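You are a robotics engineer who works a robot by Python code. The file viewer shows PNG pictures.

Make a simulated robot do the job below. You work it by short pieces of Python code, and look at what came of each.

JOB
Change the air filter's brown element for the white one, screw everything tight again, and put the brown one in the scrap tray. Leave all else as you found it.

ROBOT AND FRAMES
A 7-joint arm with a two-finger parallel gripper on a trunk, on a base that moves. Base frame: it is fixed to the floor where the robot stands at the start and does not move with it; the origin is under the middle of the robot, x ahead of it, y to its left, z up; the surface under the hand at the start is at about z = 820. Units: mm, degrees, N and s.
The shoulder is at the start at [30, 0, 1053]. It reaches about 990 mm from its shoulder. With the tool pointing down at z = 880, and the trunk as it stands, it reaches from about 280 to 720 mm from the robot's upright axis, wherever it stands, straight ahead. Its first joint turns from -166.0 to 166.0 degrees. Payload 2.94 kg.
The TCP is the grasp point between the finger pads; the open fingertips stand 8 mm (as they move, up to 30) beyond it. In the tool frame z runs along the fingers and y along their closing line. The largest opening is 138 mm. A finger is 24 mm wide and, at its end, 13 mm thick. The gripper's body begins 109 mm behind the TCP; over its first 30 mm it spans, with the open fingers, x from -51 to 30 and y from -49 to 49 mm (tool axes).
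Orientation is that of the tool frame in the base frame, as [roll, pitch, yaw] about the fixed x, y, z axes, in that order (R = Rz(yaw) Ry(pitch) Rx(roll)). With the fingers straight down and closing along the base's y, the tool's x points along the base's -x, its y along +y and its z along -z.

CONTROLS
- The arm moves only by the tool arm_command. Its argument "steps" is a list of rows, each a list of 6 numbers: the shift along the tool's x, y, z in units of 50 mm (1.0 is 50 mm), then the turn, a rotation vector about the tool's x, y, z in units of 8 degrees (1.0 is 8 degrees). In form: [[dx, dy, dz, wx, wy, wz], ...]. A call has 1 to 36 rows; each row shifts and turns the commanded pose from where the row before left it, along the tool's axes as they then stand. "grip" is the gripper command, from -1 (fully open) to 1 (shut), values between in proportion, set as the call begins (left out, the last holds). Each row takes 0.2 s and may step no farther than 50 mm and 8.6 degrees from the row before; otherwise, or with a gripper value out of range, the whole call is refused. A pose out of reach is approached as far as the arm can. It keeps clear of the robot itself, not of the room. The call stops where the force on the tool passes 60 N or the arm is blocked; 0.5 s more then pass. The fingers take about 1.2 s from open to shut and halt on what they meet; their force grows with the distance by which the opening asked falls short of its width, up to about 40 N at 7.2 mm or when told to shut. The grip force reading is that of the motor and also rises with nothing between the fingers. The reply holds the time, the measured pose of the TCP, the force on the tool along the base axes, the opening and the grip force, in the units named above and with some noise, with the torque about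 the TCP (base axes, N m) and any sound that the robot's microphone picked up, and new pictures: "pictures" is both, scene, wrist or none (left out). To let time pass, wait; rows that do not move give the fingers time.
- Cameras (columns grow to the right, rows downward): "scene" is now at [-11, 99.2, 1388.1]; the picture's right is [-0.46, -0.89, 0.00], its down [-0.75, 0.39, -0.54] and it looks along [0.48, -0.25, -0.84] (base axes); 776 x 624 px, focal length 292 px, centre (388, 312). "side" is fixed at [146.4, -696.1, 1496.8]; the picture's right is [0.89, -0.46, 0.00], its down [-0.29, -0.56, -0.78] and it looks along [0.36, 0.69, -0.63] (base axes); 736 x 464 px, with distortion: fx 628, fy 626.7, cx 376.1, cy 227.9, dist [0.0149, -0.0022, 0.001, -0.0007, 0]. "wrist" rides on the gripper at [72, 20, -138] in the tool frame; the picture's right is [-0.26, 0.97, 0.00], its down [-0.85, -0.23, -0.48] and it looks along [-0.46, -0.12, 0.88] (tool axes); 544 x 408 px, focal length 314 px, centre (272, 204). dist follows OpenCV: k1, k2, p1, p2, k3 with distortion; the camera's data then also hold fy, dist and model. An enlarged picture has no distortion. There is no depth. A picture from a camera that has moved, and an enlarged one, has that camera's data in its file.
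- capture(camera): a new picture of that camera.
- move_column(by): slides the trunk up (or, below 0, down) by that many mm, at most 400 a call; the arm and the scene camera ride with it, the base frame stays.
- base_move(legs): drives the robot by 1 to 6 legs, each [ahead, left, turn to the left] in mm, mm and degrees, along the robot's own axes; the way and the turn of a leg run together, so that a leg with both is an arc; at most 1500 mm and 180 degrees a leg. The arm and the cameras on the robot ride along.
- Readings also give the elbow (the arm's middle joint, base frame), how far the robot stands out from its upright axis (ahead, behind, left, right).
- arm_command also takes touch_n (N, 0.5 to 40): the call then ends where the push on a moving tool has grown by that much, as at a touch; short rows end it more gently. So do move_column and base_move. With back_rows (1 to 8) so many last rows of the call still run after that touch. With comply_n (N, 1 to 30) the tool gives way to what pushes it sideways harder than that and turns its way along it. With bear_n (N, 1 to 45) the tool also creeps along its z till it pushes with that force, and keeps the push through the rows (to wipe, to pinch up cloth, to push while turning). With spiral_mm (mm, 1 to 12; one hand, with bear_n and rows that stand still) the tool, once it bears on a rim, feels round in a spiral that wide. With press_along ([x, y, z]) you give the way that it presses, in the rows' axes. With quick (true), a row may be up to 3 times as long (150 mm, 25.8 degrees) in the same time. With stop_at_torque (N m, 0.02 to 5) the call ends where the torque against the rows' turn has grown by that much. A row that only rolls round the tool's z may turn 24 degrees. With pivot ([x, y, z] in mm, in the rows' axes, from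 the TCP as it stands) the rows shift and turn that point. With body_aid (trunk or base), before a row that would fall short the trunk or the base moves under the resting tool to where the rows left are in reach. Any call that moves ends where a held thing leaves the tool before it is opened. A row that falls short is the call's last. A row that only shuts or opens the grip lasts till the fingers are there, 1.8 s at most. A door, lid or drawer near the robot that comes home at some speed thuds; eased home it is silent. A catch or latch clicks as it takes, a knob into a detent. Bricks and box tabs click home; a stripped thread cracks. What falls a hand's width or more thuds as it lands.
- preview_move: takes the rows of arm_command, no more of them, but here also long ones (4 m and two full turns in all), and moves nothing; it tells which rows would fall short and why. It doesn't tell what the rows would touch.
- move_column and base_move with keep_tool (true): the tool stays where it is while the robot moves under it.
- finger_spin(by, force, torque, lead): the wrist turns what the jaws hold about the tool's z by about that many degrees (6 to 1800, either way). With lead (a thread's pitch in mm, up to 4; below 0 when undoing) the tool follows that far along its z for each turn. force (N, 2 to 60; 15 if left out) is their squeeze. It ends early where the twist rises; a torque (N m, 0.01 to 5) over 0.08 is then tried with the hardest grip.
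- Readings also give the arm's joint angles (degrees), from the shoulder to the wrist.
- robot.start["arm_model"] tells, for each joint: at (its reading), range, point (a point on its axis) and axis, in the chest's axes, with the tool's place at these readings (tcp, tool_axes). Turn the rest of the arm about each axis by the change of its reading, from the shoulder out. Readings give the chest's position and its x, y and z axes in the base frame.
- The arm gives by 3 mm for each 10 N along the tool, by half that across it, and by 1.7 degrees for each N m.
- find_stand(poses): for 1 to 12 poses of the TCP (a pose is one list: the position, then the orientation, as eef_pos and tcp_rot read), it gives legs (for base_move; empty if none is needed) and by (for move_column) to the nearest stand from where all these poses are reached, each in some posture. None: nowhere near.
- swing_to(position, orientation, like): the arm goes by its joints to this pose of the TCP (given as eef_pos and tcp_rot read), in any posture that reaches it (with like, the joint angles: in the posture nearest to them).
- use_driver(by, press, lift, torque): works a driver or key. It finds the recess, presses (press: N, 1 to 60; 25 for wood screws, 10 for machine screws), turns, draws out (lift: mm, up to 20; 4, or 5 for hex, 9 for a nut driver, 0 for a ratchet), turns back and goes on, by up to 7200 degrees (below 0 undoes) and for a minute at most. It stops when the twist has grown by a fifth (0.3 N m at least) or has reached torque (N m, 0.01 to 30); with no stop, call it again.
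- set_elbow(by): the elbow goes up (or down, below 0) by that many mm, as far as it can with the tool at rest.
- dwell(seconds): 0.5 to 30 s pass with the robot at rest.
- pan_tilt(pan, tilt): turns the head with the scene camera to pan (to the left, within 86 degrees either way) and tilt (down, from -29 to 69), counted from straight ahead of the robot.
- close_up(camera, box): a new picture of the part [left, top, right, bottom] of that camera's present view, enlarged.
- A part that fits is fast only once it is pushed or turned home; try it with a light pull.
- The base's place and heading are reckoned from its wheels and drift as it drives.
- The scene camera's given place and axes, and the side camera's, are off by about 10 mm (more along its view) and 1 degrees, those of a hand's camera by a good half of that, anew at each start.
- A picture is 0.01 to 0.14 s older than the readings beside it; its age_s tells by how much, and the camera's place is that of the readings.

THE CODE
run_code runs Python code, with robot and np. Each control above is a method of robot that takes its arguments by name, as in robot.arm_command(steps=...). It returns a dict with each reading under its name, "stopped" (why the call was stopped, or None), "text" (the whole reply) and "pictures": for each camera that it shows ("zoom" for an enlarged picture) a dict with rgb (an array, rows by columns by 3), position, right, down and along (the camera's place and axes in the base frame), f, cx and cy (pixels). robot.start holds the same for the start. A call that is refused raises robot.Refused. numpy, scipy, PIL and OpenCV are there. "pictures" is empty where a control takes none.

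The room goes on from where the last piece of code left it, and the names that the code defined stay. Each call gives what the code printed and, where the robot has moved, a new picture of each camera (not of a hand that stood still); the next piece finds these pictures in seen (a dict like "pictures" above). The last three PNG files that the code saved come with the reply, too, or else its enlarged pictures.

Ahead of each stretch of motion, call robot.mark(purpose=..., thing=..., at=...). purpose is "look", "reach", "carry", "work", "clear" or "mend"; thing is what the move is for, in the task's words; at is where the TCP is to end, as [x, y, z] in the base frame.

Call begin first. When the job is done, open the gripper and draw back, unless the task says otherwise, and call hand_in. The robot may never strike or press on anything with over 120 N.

Request:
begin()

```text
The code runs in /workdir/runs/start0.
time: 0.0
eef_pos: [232.2, -270.7, 1151.3]
tcp_rot: [179.7, -2.5, -179.9]
contact_force: [0.4, 1.0, -0.6]
wrist_torque: [0.0, 0.0, 0.01]
gripper_width: 138.1
grasp_force: 0.2
joint angles: [-16.0, -13.2, -56.7, 100.5, -12.3, 89.0, -39.4]
elbow: [-24.8, -44.8, 1405.7]
trunk travel left (down, up): [-273.0, 180.0]
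robot x, y, heading: [4.0, -1.1, 0.2]
stands out: [295.0, 283.0, 283.0, 365.0]
chest position: [-0.2, 0.1, 1053.6]
chest axes: [[1.0, 0.0, 0.0], [0.0, 1.0, 0.0], [0.0, 0.0, 1.0]]
head pan, tilt: [-27.4, 57.3]
at 0 s; pictures: scene, wrist, side
```

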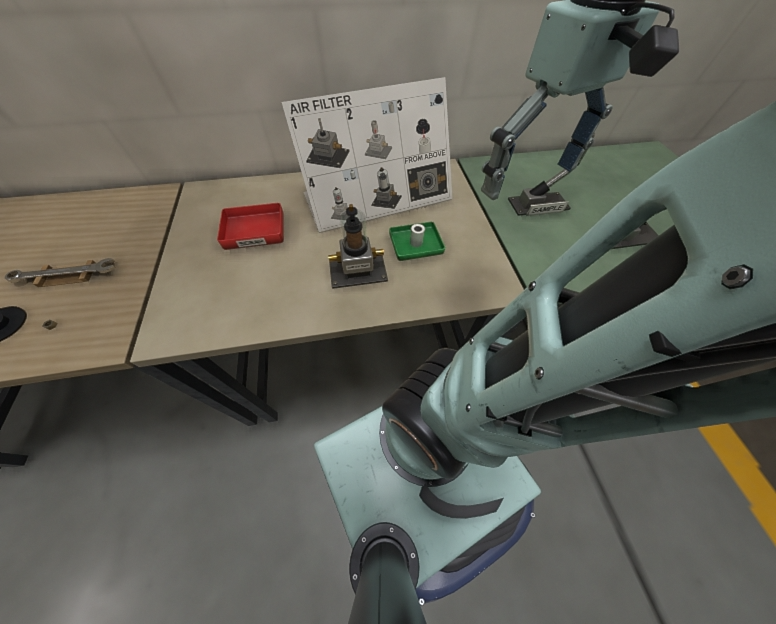

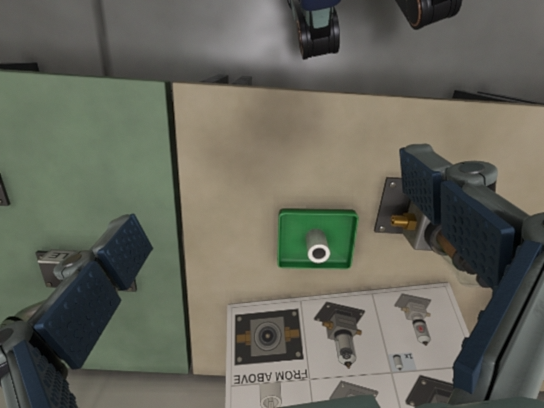

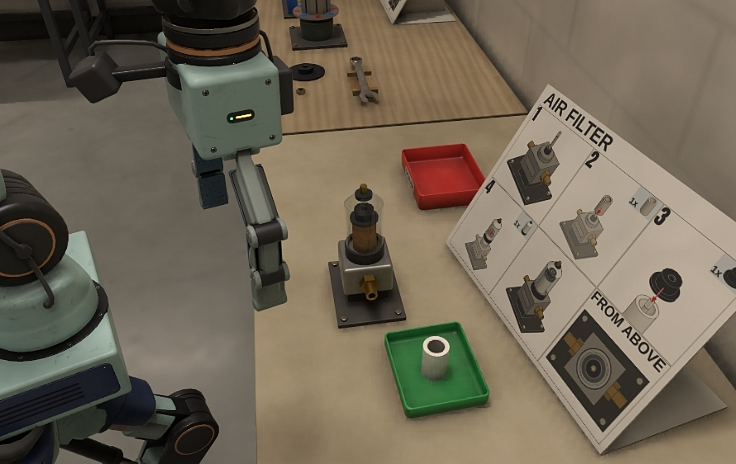

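```python
from PIL import Image
print(robot.start.keys())
print(robot.start['arm_model'])
def sv(p,name):
    Image.fromarray(p['rgb']).save(name)
a=robot.close_up(camera='scene',box=[275,70,465,240]); z1=a['pictures']['zoom']; sv(z1,'a.png')
a=robot.close_up(camera='side',box=[300,170,440,340]); z2=a['pictures']['zoom']; sv(z2,'b.png')
a=robot.close_up(camera='scene',box=[315,195,405,295]); z3=a['pictures']['zoom']; sv(z3,'c.png')
print(a['text'])
for z in (z1,z2,z3): print({k:(v if k!='rgb' else v.shape) for k,v in z.items()})
```

```text
dict_keys(['stopped', 'text', 'time', 'eef_pos', 'tcp_rot', 'contact_force', 'wrist_torque', 'gripper_width', 'grasp_force', 'joint angles', 'elbow', 'trunk travel left (down, up)', 'robot x, y, heading', 'stands out', 'chest position', 'chest axes', 'head pan, tilt', 'pictures', 'arm_model'])
{'at': [-16.04, -13.21, -56.69, 100.51, -12.33, 89.02, -39.38], 'range': [[-164.0, 164.0], [-84.0, 118.0], [-147.0, 147.0], [2.0, 147.0], [-164.0, 164.0], [-115.0, 115.0], [-172.0, 172.0]], 'point': [[30.0, 0.0, -140.0], [30.0, 0.0, 0.0], [6.3, -6.8, 105.1], [-23.6, -45.1, 354.8], [60.2, -122.3, 382.2], [244.0, -272.9, 369.3], [241.0, -272.5, 299.4]], 'axis': [[0.0, 0.0, -1.0], [-0.2763, 0.9611, 0.0], [-0.2196, -0.0631, 0.9735], [0.6302, 0.7526, 0.191], [0.7723, -0.6329, -0.0542], [0.6328, 0.774, -0.0227], [-0.043, 0.0059, -0.9991]], 'slides': [False, False, False, False, False, False, False], 'tcp': [232.3, -271.3, 97.6], 'tool_axes': [[-0.9991, -0.0018, 0.043], [-0.0015, 1.0, 0.006], [-0.043, 0.0059, -0.9991]]}
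6.24 times; it has an f, cx and cy of its own
{'position': array([ -11. ,   99.2, 1388.1]), 'right': array([-0.4604, -0.8877,  0.    ]), 'down': array([-0.7473,  0.3875, -0.5398]), 'along': array([ 0.4792, -0.2485, -0.8418]), 'f': 1072.6, 'cx': 454.1, 'cy': 888.3, 'age_s': 0.031, 'rgb': (624, 776, 3)}
{'position': array([ 146.4, -696.1, 1496.8]), 'right': array([ 0.8863, -0.4631,  0.    ]), 'down': array([-0.2904, -0.5557, -0.779 ]), 'along': array([ 0.3608,  0.6904, -0.627 ]), 'f': 1700.2, 'cx': 384.3, 'cy': 157.0, 'age_s': 0.049, 'rgb': (461, 736, 3)}
{'position': array([ -11. ,   99.2, 1388.1]), 'right': array([-0.4604, -0.8877,  0.    ]), 'down': array([-0.7473,  0.3875, -0.5398]), 'along': array([ 0.4792, -0.2485, -0.8418]), 'f': 1823.4, 'cx': 562.7, 'cy': 730.1, 'age_s': 0.031, 'rgb': (624, 776, 3)}
at 0 s; pictures: a.png, b.png, c.png
```

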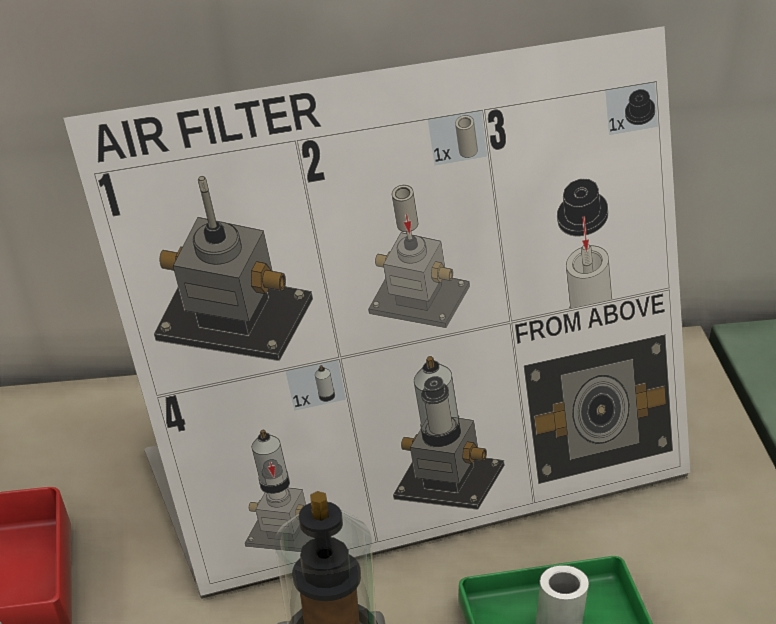

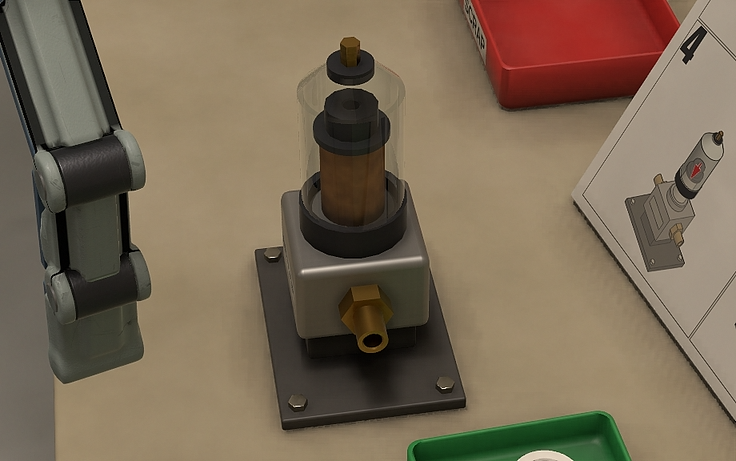

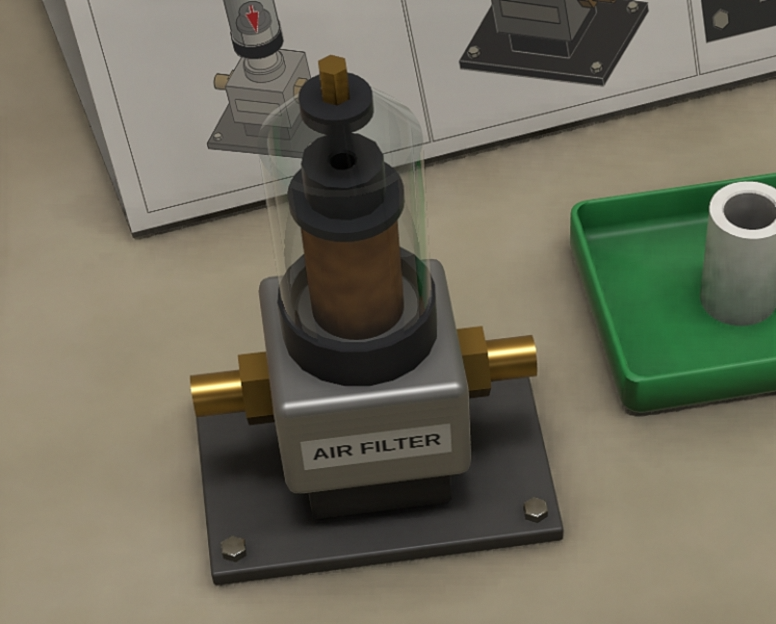

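```python
a=robot.close_up(camera='scene',box=[290,105,380,175]); sv(a['pictures']['zoom'],'a.png')
a=robot.close_up(camera='scene',box=[370,85,460,160]); sv(a['pictures']['zoom'],'b.png')
a=robot.close_up(camera='scene',box=[315,155,420,225]); sv(a['pictures']['zoom'],'c.png')
```

```text
at 0 s; pictures: a.png, b.png, c.png
```

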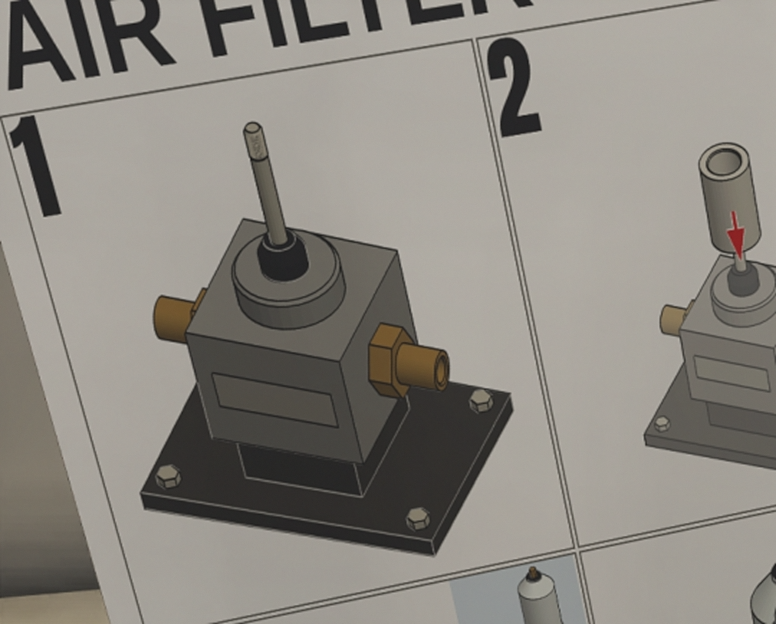

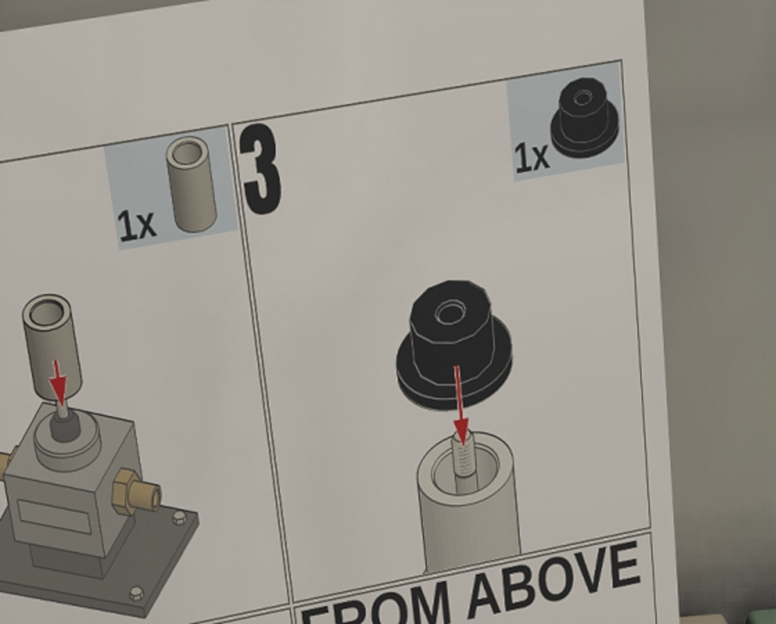

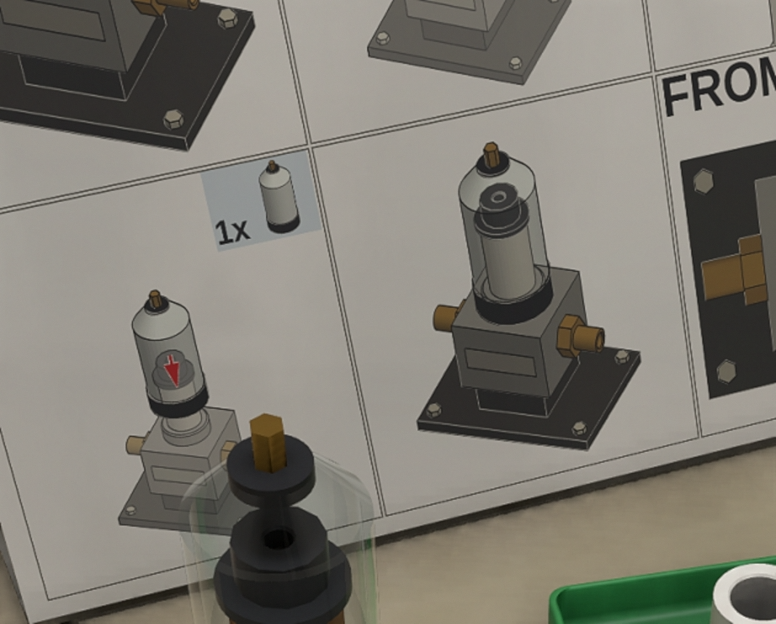

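```python
import cv2
from scipy.spatial.transform import Rotation as Rot
def ray(p,u,v):
    d=p['along']+p['right']*(u-p['cx'])/p['f']+p['down']*(v-p['cy'])/p.get('fy',p['f'])
    return np.array(p['position'],float), d/np.linalg.norm(d)
def proj(p,X):
    d=np.array(X,float)-p['position']
    z=d@p['along']
    return np.array([p['cx']+p['f']*(d@p['right'])/z, p['cy']+p.get('fy',p['f'])*(d@p['down'])/z])
def tri(obs):
    A=np.zeros((3,3));b=np.zeros(3)
    for p,u,v in obs:
        o,d=ray(p,u,v);M=np.eye(3)-np.outer(d,d);A+=M;b+=M@o
    X=np.linalg.solve(A,b)
    res=[]
    for p,u,v in obs:
        o,d=ray(p,u,v);res.append(round(float(np.linalg.norm(np.cross(X-o,d))),1))
    return X.round(1),res
def onz(p,u,v,z):
    o,d=ray(p,u,v);return (o+d*(z-o[2])/d[2]).round(1)
def zoom(cam,box,name=None):
    p=robot.close_up(camera=cam,box=box)['pictures']['zoom']
    if name: sv(p,name)
    return p
print('tip',tri([(z2,350,41),(z3,333,62)]))
S1=zoom('side',[315,175,420,280],'a.png')
W1=zoom('wrist',[260,160,480,300],'b.png')
S2=zoom('side',[375,310,500,420],'c.png')
for z in (S1,W1,S2): print({k:(v if k!='rgb' else v.shape) for k,v in z.items()})
```

```text
tip (array([ 459.3,  -64.4, 1009.3]), [4.3, 4.3])
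{'position': array([ 146.4, -696.1, 1496.8]), 'right': array([ 0.8863, -0.4631,  0.    ]), 'down': array([-0.2904, -0.5557, -0.779 ]), 'along': array([ 0.3608,  0.6904, -0.627 ]), 'f': 2751.9, 'cx': 405.5, 'cy': 232.1, 'age_s': 0.049, 'rgb': (461, 736, 3)}
{'position': array([ 166. , -251.4, 1293. ]), 'right': array([ 0.2598,  0.9656, -0.0047]), 'down': array([ 0.8689, -0.2316,  0.4374]), 'along': array([ 0.4213, -0.1178, -0.8993]), 'f': 777.1, 'cx': 29.7, 'cy': 139.7, 'age_s': 0.027, 'rgb': (408, 544, 3)}
{'position': array([ 146.4, -696.1, 1496.8]), 'right': array([ 0.8863, -0.4631,  0.    ]), 'down': array([-0.2904, -0.5557, -0.779 ]), 'along': array([ 0.3608,  0.6904, -0.627 ]), 'f': 2632.1, 'cx': 110.7, 'cy': -344.3, 'age_s': 0.049, 'rgb': (461, 736, 3)}
at 0 s; pictures: a.png, b.png, c.png
```

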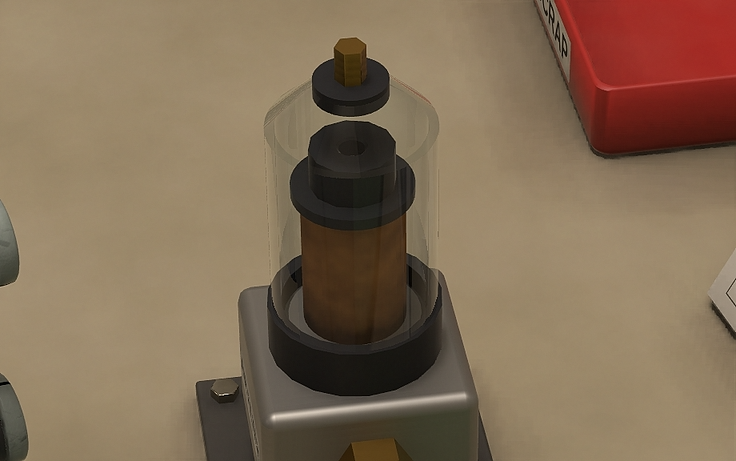

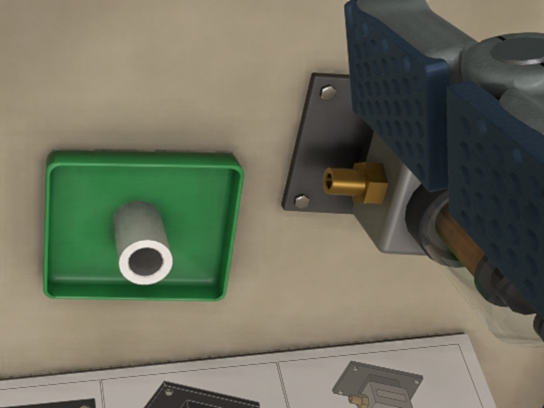

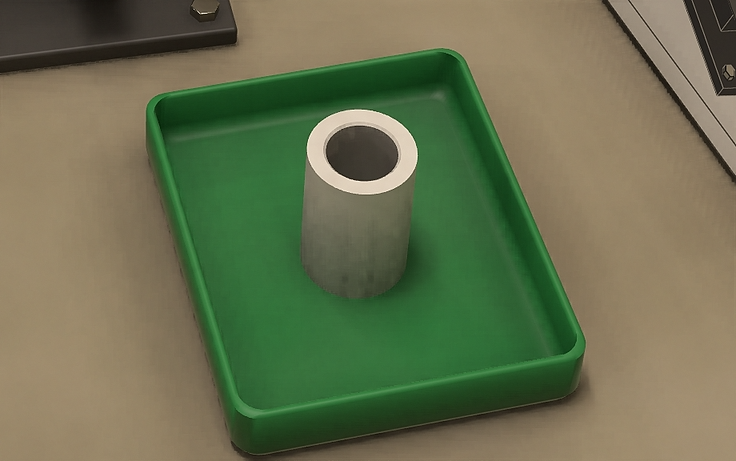

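```python
C1=zoom('scene',[378,205,458,270],'a.png')
C2=zoom('scene',[205,185,305,265],'b.png')
S3=zoom('side',[385,130,505,225],'c.png')
print('B1',tri([(z3,233,546),(S1,224,388)]))
print('B2',tri([(z3,536,507),(z2,297,401),(W1,328,92)]))
print('B3',tri([(z2,445,383),(W1,302,201)]))
print('white',tri([(W1,146,262),(S2,362,151.5),(z1,564,581)]))
print('white',tri([(W1,146,262),(S2,362,151.5)]),tri([(W1,146,262),(z1,564,581)]))
print('port',tri([(W1,328,181),(z2,372,342)]))
```

```text
B1 (array([442.1,   6.2, 818.7]), [6.7, 6.7])
B2 (array([ 405.2, -111.1,  818. ]), [7.5, 6.9, 3.5])
B3 (array([ 474.1, -144. ,  827.6]), [3.4, 3.4])
white (array([ 475.7, -250.1,  861.1]), [6.4, 7.4, 8.9])
white (array([ 465. , -257. ,  871.9]), [2.8, 2.8]) (array([ 492.2, -255.4,  846.5]), [4.6, 4.6])
port (array([ 433.5, -137.6,  872.3]), [3.7, 3.7])
at 0 s; pictures: a.png, b.png, c.png
```

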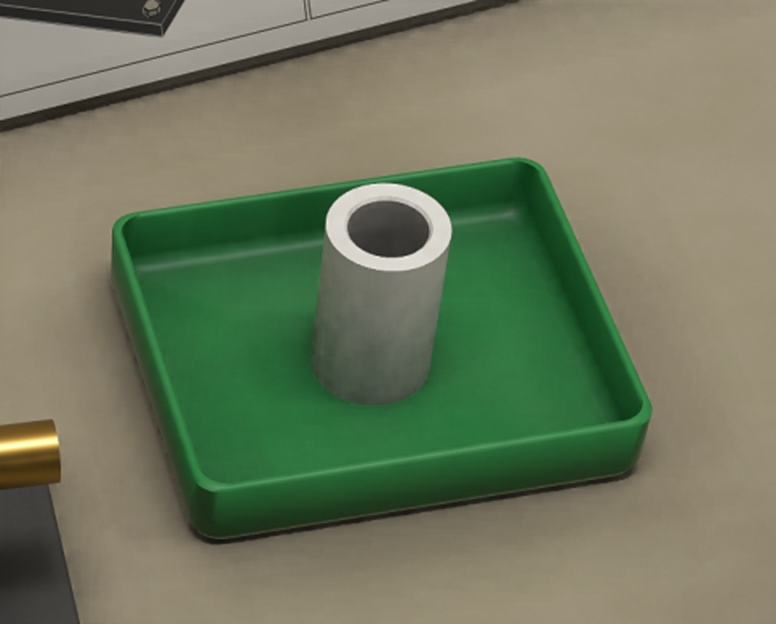

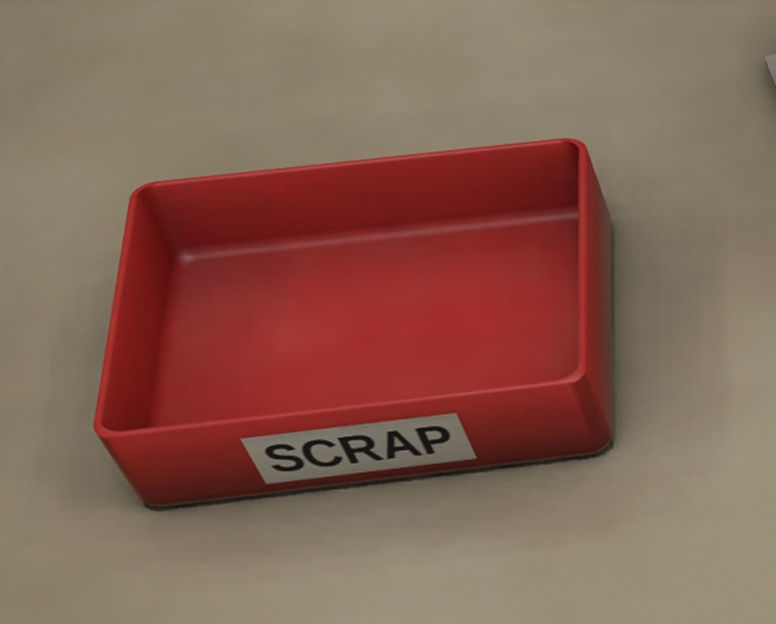

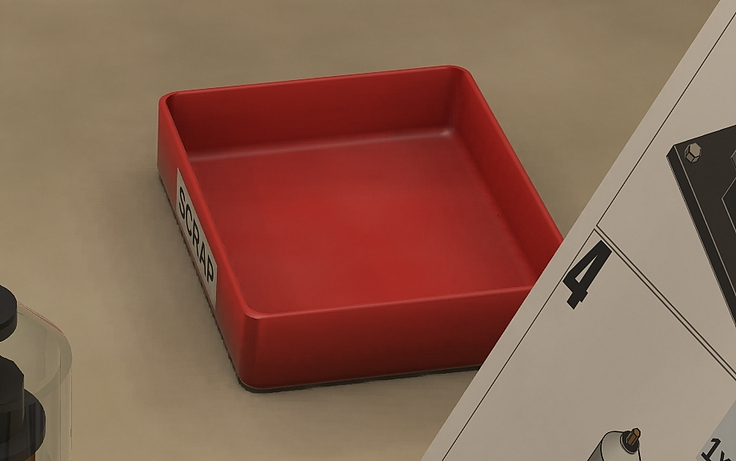

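```python
W2=zoom('wrist',[70,195,190,305],'a.png')
W3=zoom('wrist',[380,130,500,240],'b.png')
W4=zoom('wrist',[205,270,475,408],'c.png')
st=robot.start
def Tof(r):
    return Rot.from_euler('xyz',r['tcp_rot'],degrees=True).as_matrix(), np.array(r['eef_pos'],float)
R0,p0=Tof(st)
for s,P in ((-1,W2),(1,W3)):
    for x in (-12,12):
        print(s,x,proj(P,p0+R0@np.array([x,s*69,8])).round(1),proj(P,p0+R0@np.array([x,s*69,-30])).round(1))
print(R0.T@(W2['position']-p0),R0.T@W2['right'],R0.T@W2['down'],R0.T@W2['along'])
```

```text
-1 -12 [379.5 178.9] [283.5 357.6]
-1 12 [308.2  46.8] [186.7 207.3]
1 -12 [146.1 205.8] [276.3 352.3]
1 12 [134.   43.1] [272.9 157.1]
[  72.28410595   20.14136344 -138.57544337] [-0.26144103  0.965167   -0.00165673] [-0.84858872 -0.23062658 -0.47608097] [-0.45991989 -0.12314155  0.8794435 ]
at 0 s; pictures: a.png, b.png, c.png
```

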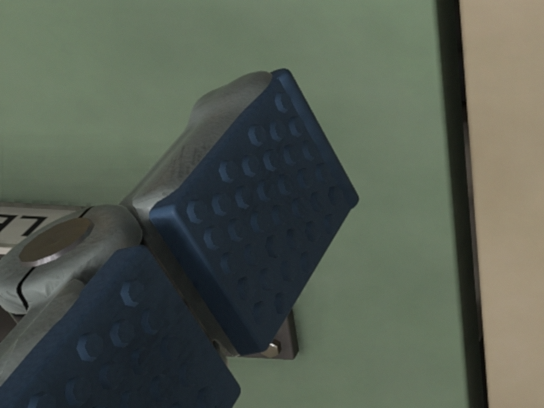

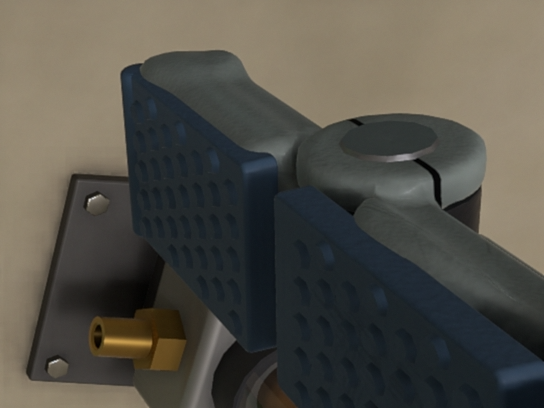

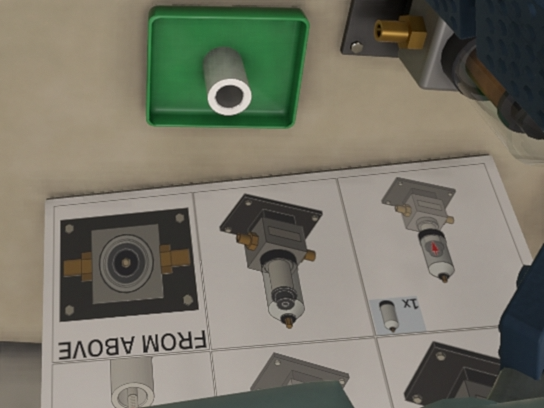

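```python
S4=zoom('side',[520,290,690,464],'a.png')
C3=zoom('scene',[395,145,465,210],'b.png')
S5=zoom('side',[490,70,640,210],'c.png')
```

```text
at 0 s; pictures: a.png, b.png, c.png
```

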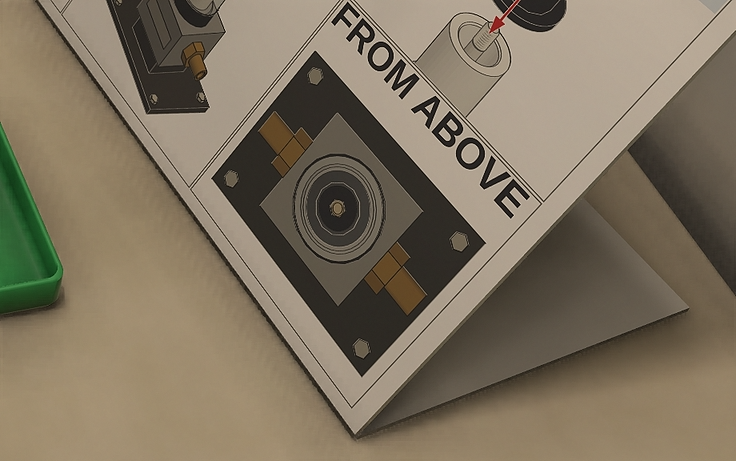

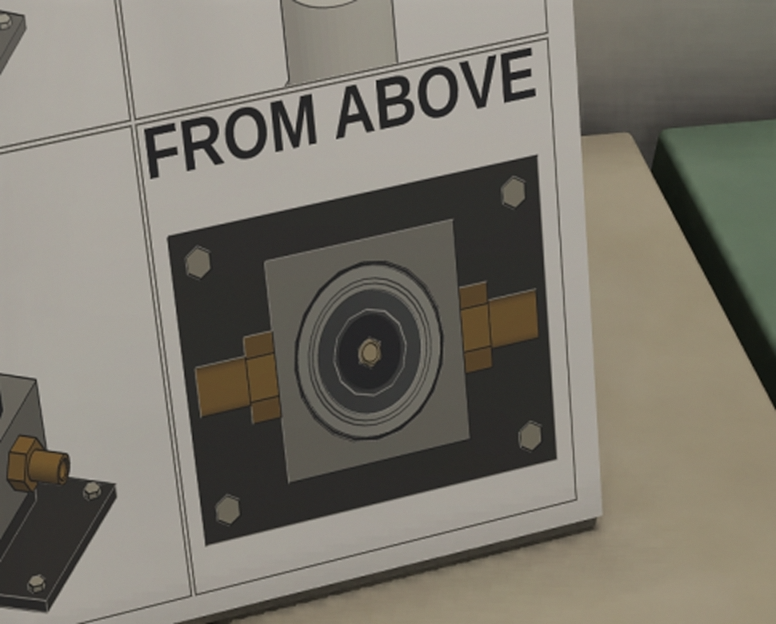

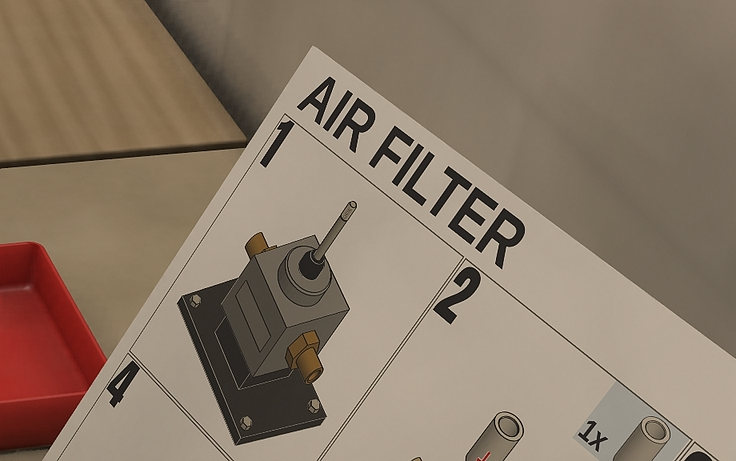

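```python
from scipy.optimize import least_squares
CAMS=['scene','side','wrist']
def corr(p,e):
    M=np.array([p['right'],p['down'],p['along']],float).T
    U,_,Vt=np.linalg.svd(M);M=U@Vt
    M2=M@Rot.from_rotvec(np.radians(e[3:6])).as_matrix()
    q=dict(p);q['position']=np.array(p['position'],float)+M@e[:3]
    q['right'],q['down'],q['along']=M2.T
    return q
OBS=[]  # cam,pic,name,u,v,sigma(px of this picture)
def ob(cam,p,name,u,v,s=1.5): OBS.append((cam,{k:w for k,w in p.items() if k!='rgb'},name,u,v,s))
FIX={}
for n,P,uv,X in [('f1',W2,(288,69),(12,-69,8)),('f2',W2,(359,201),(-12,-69,8)),('f3',W3,(121,69),(12,69,8)),('f4',W3,(133,230),(-12,69,8))]:
    FIX[n]=p0+R0@np.array(X,float); ob('wrist',P,n,*uv,4)
ob('scene',z3,'B1',233,546);ob('side',S1,'B1',224,388)
ob('scene',z3,'B2',536,507);ob('side',z2,'B2',297,400.5);ob('wrist',W1,'B2',328,92);ob('wrist',W3,'B2',97,203)
ob('side',z2,'B3',445,382.5);ob('wrist',W1,'B3',302,201);ob('wrist',W3,'B3',57,367)
ob('wrist',W1,'white',146,262);ob('side',S2,'white',362,151.5);ob('scene',C1,'white',388.5,227)
ob('wrist',W1,'port',328,181);ob('side',z2,'port',372,342)
ob('side',S1,'tip',350,45);ob('scene',z3,'tip',333,63)
for n,a,b,c in [('cc',(369.5,352),(338,208),(126,263)),('c1',(197.5,262),(315,76),(180,299.5)),('c2',(513,192),(459.5,241.5),(70,310.5)),('c3',(530,436),(361.5,348),(69,228)),('c4',(228,510),(231.5,179),(180,218)),('cbr',(601,516),(356,434),(46,199))]:
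    ob('scene',C3,n,*a);ob('side',S4,n,*b)
    if n=='c1': c=(188,299.5)
    ob('wrist',W4,n,*c)
ob('scene',z3,'cbl',133,233);ob('side',z2,'cbl',572.5,197);ob('wrist',W4,'cbl',489,156)
ob('scene',z1,'ctl',65,118);ob('side',S5,'ctl',312,46)
ob('scene',z1,'cst',202.5,179);ob('side',S5,'cst',352,205)
ob('scene',z1,'cel',403,192);ob('side',S5,'cel',508,426)
ZP={'cbl':(823,4),'cbr':(823,4)}
SAMEZ=[('B1','B2'),('B2','B3'),('cbl','cbr')]
EXTRA=[]
PTS={}
def BA(verbose=True):
    global E,PTS
    names=sorted({o[2] for o in OBS if o[2] not in FIX})
    x0=[np.zeros(18)]
    for n in names:
        x0.append(PTS[n] if n in PTS else tri([(o[1],o[3],o[4]) for o in OBS if o[2]==n])[0])
    x0=np.concatenate(x0)
    def unpack(x):
        E={c:x[6*i:6*i+6] for i,c in enumerate(CAMS)}
        P={n:x[18+3*i:21+3*i] for i,n in enumerate(names)};P.update(FIX);return E,P
    def f(x):
        E,P=unpack(x);r=[]
        for c,p,n,u,v,s in OBS: r+=list((proj(corr(p,E[c]),P[n])-(u,v))/s)
        for c in CAMS:
            k=0.6 if c=='wrist' else 1
            r+=list(E[c]/(k*np.array([6,6,10,.7,.7,.7])))
        for n,(z,s) in ZP.items(): r.append((P[n][2]-z)/s)
        for a,b in SAMEZ: r.append((P[a][2]-P[b][2])/0.3)
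        for g in EXTRA: r+=list(g(P))
        return np.array(r)
    s=least_squares(f,x0,loss='soft_l1',f_scale=2)
    E,P=unpack(s.x);PTS={n:P[n] for n in names}
    sd=np.sqrt(np.diag(np.linalg.inv(s.jac.T@s.jac)))
    if verbose:
        for c in CAMS: print(c,E[c].round(2))
        for i,n in enumerate(names): print(n,P[n].round(1),sd[18+3*i:21+3*i].round(1))
        r=f(s.x)
        print('rms',np.sqrt(np.mean(r[:2*len(OBS)]**2)))
        for i,o in enumerate(OBS):
            if np.abs(r[2*i:2*i+2]).max()>1.5: print('  big',o[0],o[2],(r[2*i:2*i+2]*o[5]).round(1))
BA()
```

```text
scene [  0.47  -2.6  -11.43  -0.45   1.01   0.43]
side [-4.5   1.75 -1.91  0.51  0.19 -0.04]
wrist [ 2.02 -3.24  1.4   0.02  0.11 -0.25]
B1 [433.7  -1.  830.3] [3.3 2.6 2.8]
B2 [ 395.5 -115.3  830.3] [2.9 2.  2.8]
B3 [ 472.2 -140.2  830.3] [3.5 2.1 2.8]
c1 [ 636.7 -327.7  910.2] [4.3 2.3 2.4]
c2 [ 624.5 -431.6  909.6] [4.3 2.6 2.4]
c3 [ 590.1 -427.3  849. ] [4.2 2.6 2.6]
c4 [ 602.5 -323.6  849.2] [4.2 2.3 2.6]
cbl [624.8 -31.8 823. ] [4.6 2.8 2.6]
cbr [ 573.7 -449.2  823. ] [4.1 2.7 2.6]
cc [ 613.6 -377.7  879.5] [4.2 2.4 2.5]
cel [ 710.4 -254.4 1026. ] [4.5 2.4 2.4]
cst [ 739.8 -122.3 1049.7] [4.7 2.7 2.5]
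ctl [ 769.5  -50.4 1087.2] [4.9 2.9 2.6]
port [ 431.5 -133.9  874.5] [3.2 2.2 3.4]
tip [ 451.5  -71.6 1018.4] [2.9 2.2 2.3]
white [ 463.9 -252.5  872.5] [3.2 1.9 2.5]
rms 0.20801430129923285
at 0 s; pictures: none, as the robot has not moved
```

```python
def cp(p,cam): return corr(p,E[cam])
def axis_z(p,xy,u,v):
    o,d=ray(p,u,v);t=((np.array(xy)-o[:2])@d[:2])/(d[:2]@d[:2]);X=o+t*d
    return X[2],(X-o)@p['along']/p['f']
AX=np.array([452.2,-71.1])
q=cp(S1,'side')
for n,u,v,w in [('cap top',351,80,77),('bowl shoulder',352,125,175),('knob top',352,148,88),('flange top',352.5,180,125),('ring top',355,305,175),('ring bot',356,337,172),('elem bot',355,313,103)]:
    z,s=axis_z(q,AX,u,v);print(n,round(z,1),round(w*s,1))
q=cp(S2,'side')
for n,u,v,w in [('w top',362,151.5,112),('w hole',362,153,74),('w bot',354,258,106)]:
    z,s=axis_z(q,PTS['white'][:2],u,v);print(n,round(z,1),round(w*s,1))
def overlay(p,cam,circs,name,scale=1):
    q=cp(p,cam);im=cv2.resize(p['rgb'],None,fx=scale,fy=scale,interpolation=cv2.INTER_CUBIC)
    im=(255*(im/255.)**0.7).astype(np.uint8)
    for (x,y,z,d) in circs:
        for t in np.linspace(0,2*np.pi,48,endpoint=False):
            u=(proj(q,[x+d/2*np.cos(t),y+d/2*np.sin(t),z]))*scale
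            cv2.circle(im,(int(round(u[0])),int(round(u[1]))),1,(0,255,255),-1)
    Image.fromarray(im).save(name)
circs=[(*AX,z,d) for z,d in [(1004,24),(985,55),(976,28),(962,40),(908,58),(893,58)]]
overlay(S1,'side',circs,'a.png',1.5);overlay(z3,'scene',circs,'b.png',1.5)
qs=cp(C2,'scene');qd=cp(S3,'side')
for a,b in [((98,432),(163,96)),((136,186),(462,67)),((584,378),(249,317))]: print(tri([(qs,*a),(qd,*b)]))
print(onz(qs,580,141,852))
```

```text
cap top 1005.0 23.9
bowl shoulder 987.8 54.9
knob top 978.8 27.8
flange top 966.1 39.8
ring top 914.2 57.8
ring bot 900.4 57.3
elem bot 910.8 34.1
w top 872.6 34.6
w hole 871.9 22.9
w bot 821.5 34.0
(array([682.1, 217.7, 854.6]), [0.4, 0.4])
(array([802.3, 180.5, 855. ]), [0.6, 0.6])
(array([632.7,  67.7, 855. ]), [0.1, 0.1])
[758.2  31.2 852. ]
at 0 s; pictures: a.png, b.png
```

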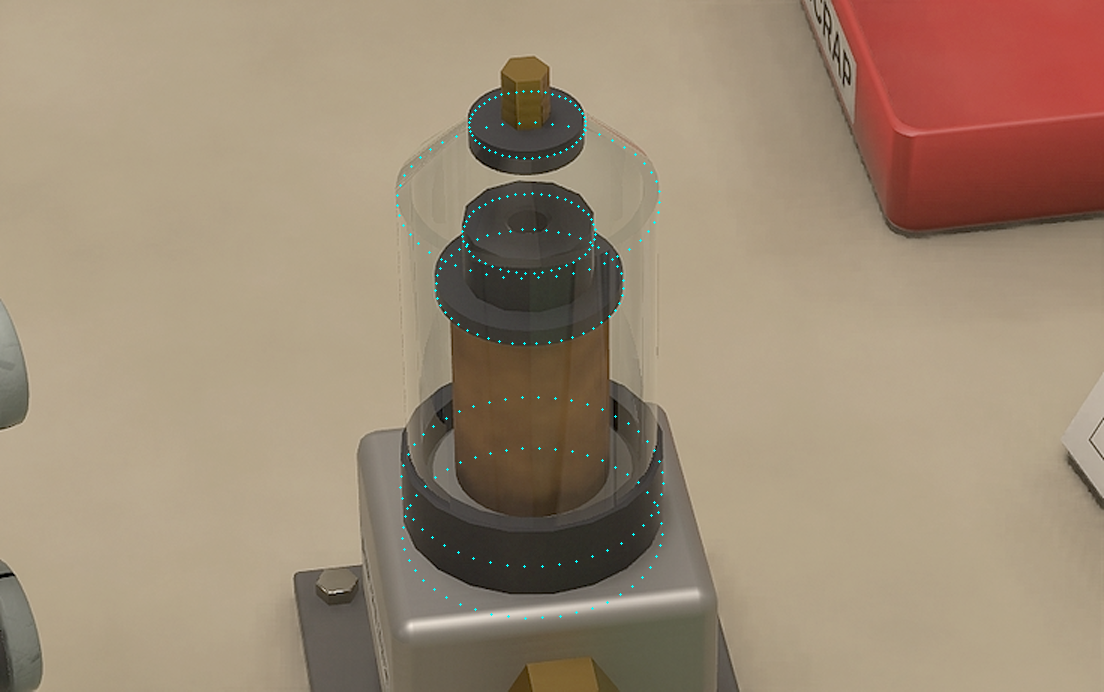

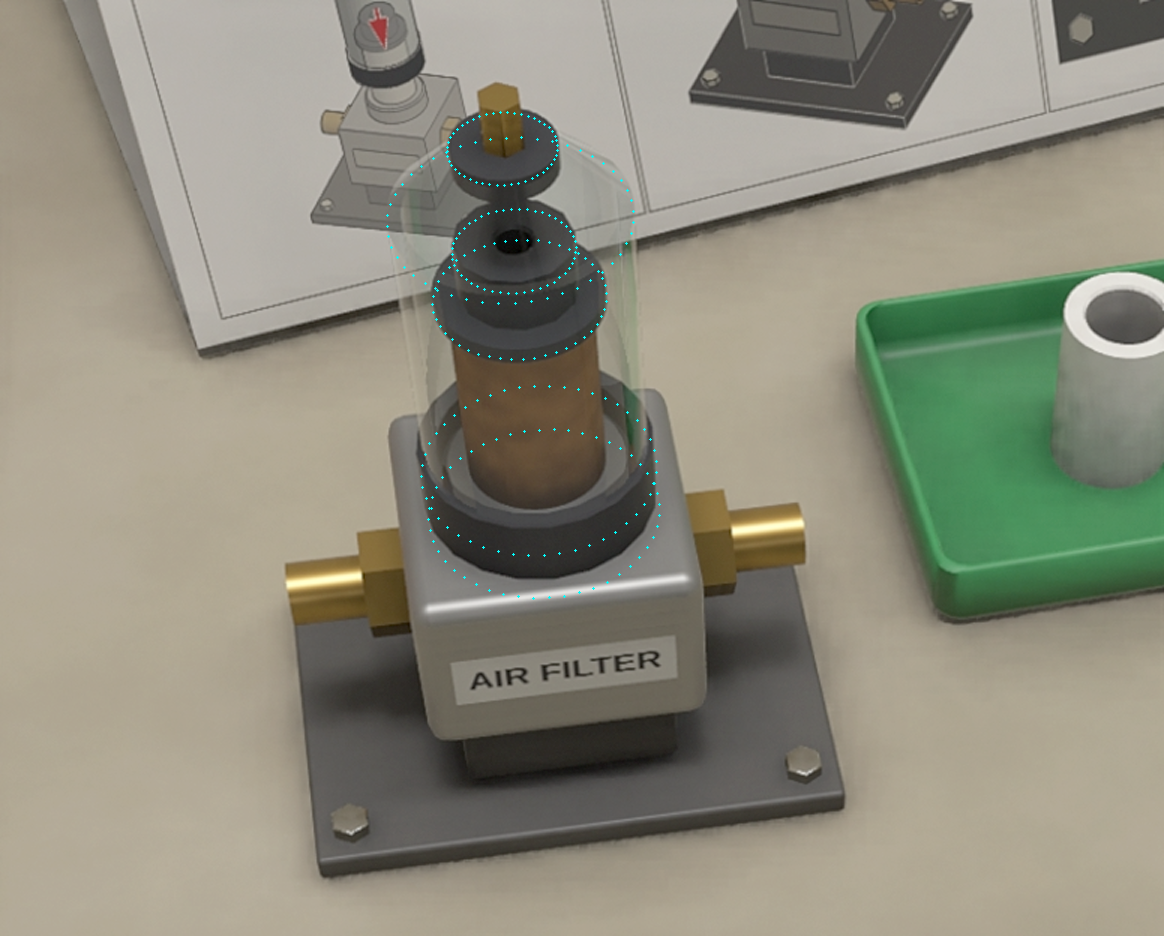

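```python
from scipy.spatial.transform import Slerp
LAST=st
def Rdown(yaw=0): return Rot.from_euler('z',yaw,degrees=True).as_matrix()@np.diag([-1.,1,-1])
def yaw_of(R): return np.degrees(np.arctan2(-R[0,1],R[1,1]))
def gw(w): return float(np.clip(1-2*w/138,-1,1))
def show(r):
    global LAST
    LAST=r;print(r['text']);return r
def brief(r):
    global LAST
    LAST=r;print({k:r[k] for k in ('time','eef_pos','tcp_rot','contact_force','wrist_torque','gripper_width','grasp_force','stopped')});
    for l in r['text'].split('\n'):
        if 'sound' in l or 'short' in l: print(l)
    return r
def path_rows(wps,R1=None,vmax=36,acc=12,rad=40,start=None,vend=None):
    R0,p0=start if start else Tof(LAST)
    if R1 is None: R1=R0
    P=[p0]+[np.array(w,float) for w in wps]
    pts=[P[0]]
    for i in range(1,len(P)-1):
        a,b,c=P[i-1:i+2];la=np.linalg.norm(b-a);lc=np.linalg.norm(c-b)
        r=min(rad,la*(0.5 if i>1 else 1),lc*(0.5 if i<len(P)-2 else 1))
        s=b+(a-b)/la*r;e=b+(c-b)/lc*r
        for t in np.linspace(0,1,15): pts.append((1-t)**2*s+2*t*(1-t)*b+t*t*e)
    pts.append(P[-1]);pts=np.array(pts)
    S=np.r_[0,np.cumsum(np.linalg.norm(np.diff(pts,axis=0),axis=1))];L=S[-1]
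    ang=np.degrees(Rot.from_matrix(R0.T@R1).magnitude())
    for n in range(1,37):
        v=np.minimum(vmax,acc*np.minimum(np.arange(n)+.6,np.arange(n)[::-1]+.6))
        if v.sum()>=L and ang*v.max()/v.sum()<=8: break
    fr=np.cumsum(v)/v.sum()
    sl=Slerp([0,1],Rot.from_matrix([R0,R1]))
    rows=[];Rp,pp=R0,p0
    for f in fr:
        f=min(f,1.)
        p=np.array([np.interp(f*L,S,pts[:,k]) for k in range(3)]);R=sl(f).as_matrix()
        rows.append([*map(float,Rp.T@(p-pp)/50),*map(float,Rot.from_matrix(Rp.T@R).as_rotvec(degrees=True)/8)]);Rp,pp=R,p
    return rows
def go(wps,R1=None,vmax=36,acc=12,rad=40,hold=0,start=None,**kw):
    rows=path_rows(wps,R1,vmax,acc,rad,start)+[[0]*6]*hold
    return brief(robot.arm_command(steps=rows,**kw))
rows=path_rows([[452,-71,1065]],Rdown(0))
print(robot.preview_move(steps=rows)['text'])
print(robot.find_stand(poses=[[452,-71,1110,180,0,180],[705,128,875,180,0,180],[464,-252,875,180,0,180],[470,70,860,180,0,180]])['text'])
robot.mark(purpose='reach',thing="air filter's bowl",at=[452,-71,1065])
r=go([[452,-71,1065]],Rdown(0),grip=gw(80),hold=2);print(r['text'])
```

```text
every row is in reach
legs: [[150.0, 75.0, 0.0]]
by: 0.0
{'time': 3.0, 'eef_pos': [453.9, -70.1, 1063.1], 'tcp_rot': [179.7, -0.1, 179.8], 'contact_force': [-0.5, -0.3, 0.6], 'wrist_torque': [-0.01, 0.0, 0.02], 'gripper_width': 79.9, 'grasp_force': 0.1, 'stopped': None}
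time: 3.0
eef_pos: [453.9, -70.1, 1063.1]
tcp_rot: [179.7, -0.1, 179.8]
contact_force: [-0.5, -0.3, 0.6]
mean force: [0.44, -0.33, -0.13]
wrist_torque: [-0.01, 0.0, 0.02]
gripper_width: 79.9
grasp_force: 0.1
joint angles: [-25.1, 10.1, -39.2, 98.8, 6.8, 73.5, -15.5]
elbow: [119.8, 19.3, 1400.6]
joints allow a turn about the tool's z of: [240.0, -160.0]
trunk travel left (down, up): [-273.0, 180.0]
robot x, y, heading: [4.0, -1.1, 0.2]
stands out: [504.0, 283.0, 283.0, 283.0]
chest position: [-0.2, 0.1, 1053.6]
chest axes: [[1.0, 0.0, 0.0], [0.0, 1.0, 0.0], [0.0, 0.0, 1.0]]
head pan, tilt: [-27.4, 57.3]
at 3 s; pictures: scene, wrist, side
```

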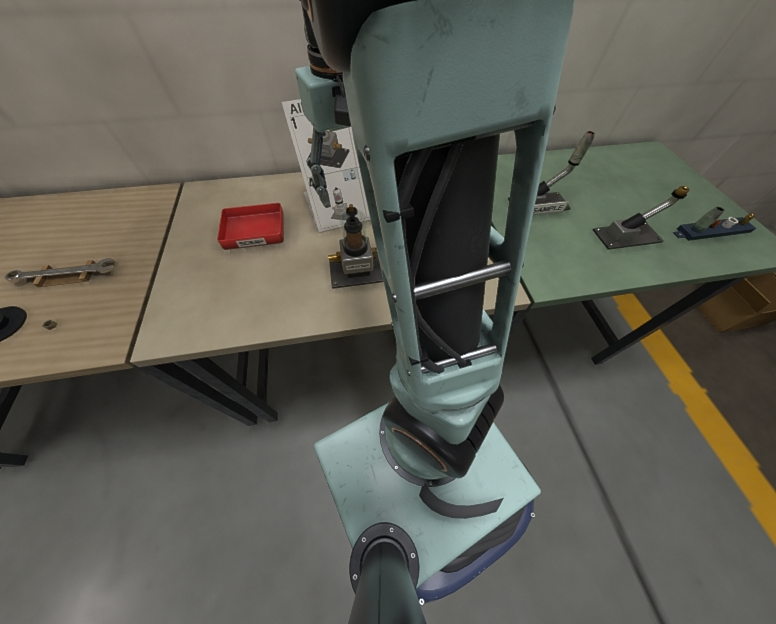

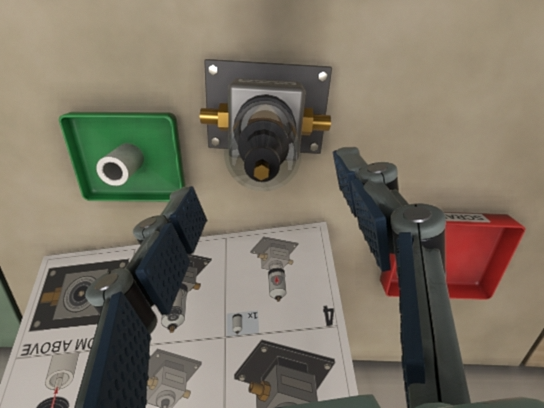

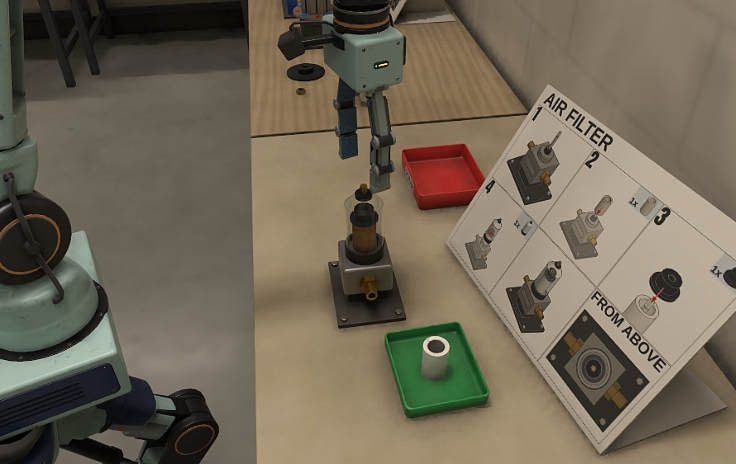

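```python
W5=zoom('wrist',[185,50,355,195],'a.png')
W6=zoom('wrist',[20,140,260,340],'b.png')
S6=zoom('side',[310,80,420,210],'c.png')
W7=zoom('wrist',[260,130,420,250])
for i in range(3):
    a=robot.capture(camera='wrist');print(a['text'],a.keys(),{k:(v if k!='rgb' else v.shape) for k,v in a['pictures']['wrist'].items()})
for n in ['tip','B1','B2','B3']: print(n,proj(cp(W5,'wrist'),PTS[n]).round(1))
for n in ['white','cc','c1','c2','c3','c4','cbr']: print(n,proj(cp(W6,'wrist'),PTS[n]).round(1))
```

```text
taken dict_keys(['stopped', 'text', 'taken', 'pictures']) {'position': array([ 380.6,  -51.1, 1203.3]), 'right': array([0.2659, 0.964 , 0.0048]), 'down': array([ 0.8483, -0.2364,  0.4739]), 'along': array([ 0.4579, -0.1219, -0.8806]), 'f': 314.3, 'cx': 272.0, 'cy': 204.0, 'age_s': 0.025, 'rgb': (408, 544, 3)}
taken dict_keys(['stopped', 'text', 'taken', 'pictures']) {'position': array([ 380.6,  -51.1, 1203.3]), 'right': array([0.2659, 0.964 , 0.0048]), 'down': array([ 0.8483, -0.2364,  0.4739]), 'along': array([ 0.4579, -0.1219, -0.8806]), 'f': 314.3, 'cx': 272.0, 'cy': 204.0, 'age_s': 0.025, 'rgb': (408, 544, 3)}
taken dict_keys(['stopped', 'text', 'taken', 'pictures']) {'position': array([ 380.6,  -51.1, 1203.3]), 'right': array([0.2659, 0.964 , 0.0048]), 'down': array([ 0.8483, -0.2364,  0.4739]), 'along': array([ 0.4579, -0.1219, -0.8806]), 'f': 314.3, 'cx': 272.0, 'cy': 204.0, 'age_s': 0.025, 'rgb': (408, 544, 3)}
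tip [259.2 346.2]
B1 [427.5  75.2]
B2 [117.9  55.8]
B3 [124.5 258.9]
white [220.8  65.3]
cc [156.6 315.1]
c1 [221.1 360.8]
c2 [ 66.8 377.7]
c3 [ 98.6 273.7]
c4 [240.5 256.6]
cbr [ 80.8 239.3]
at 3 s; pictures: a.png, b.png, c.png
```

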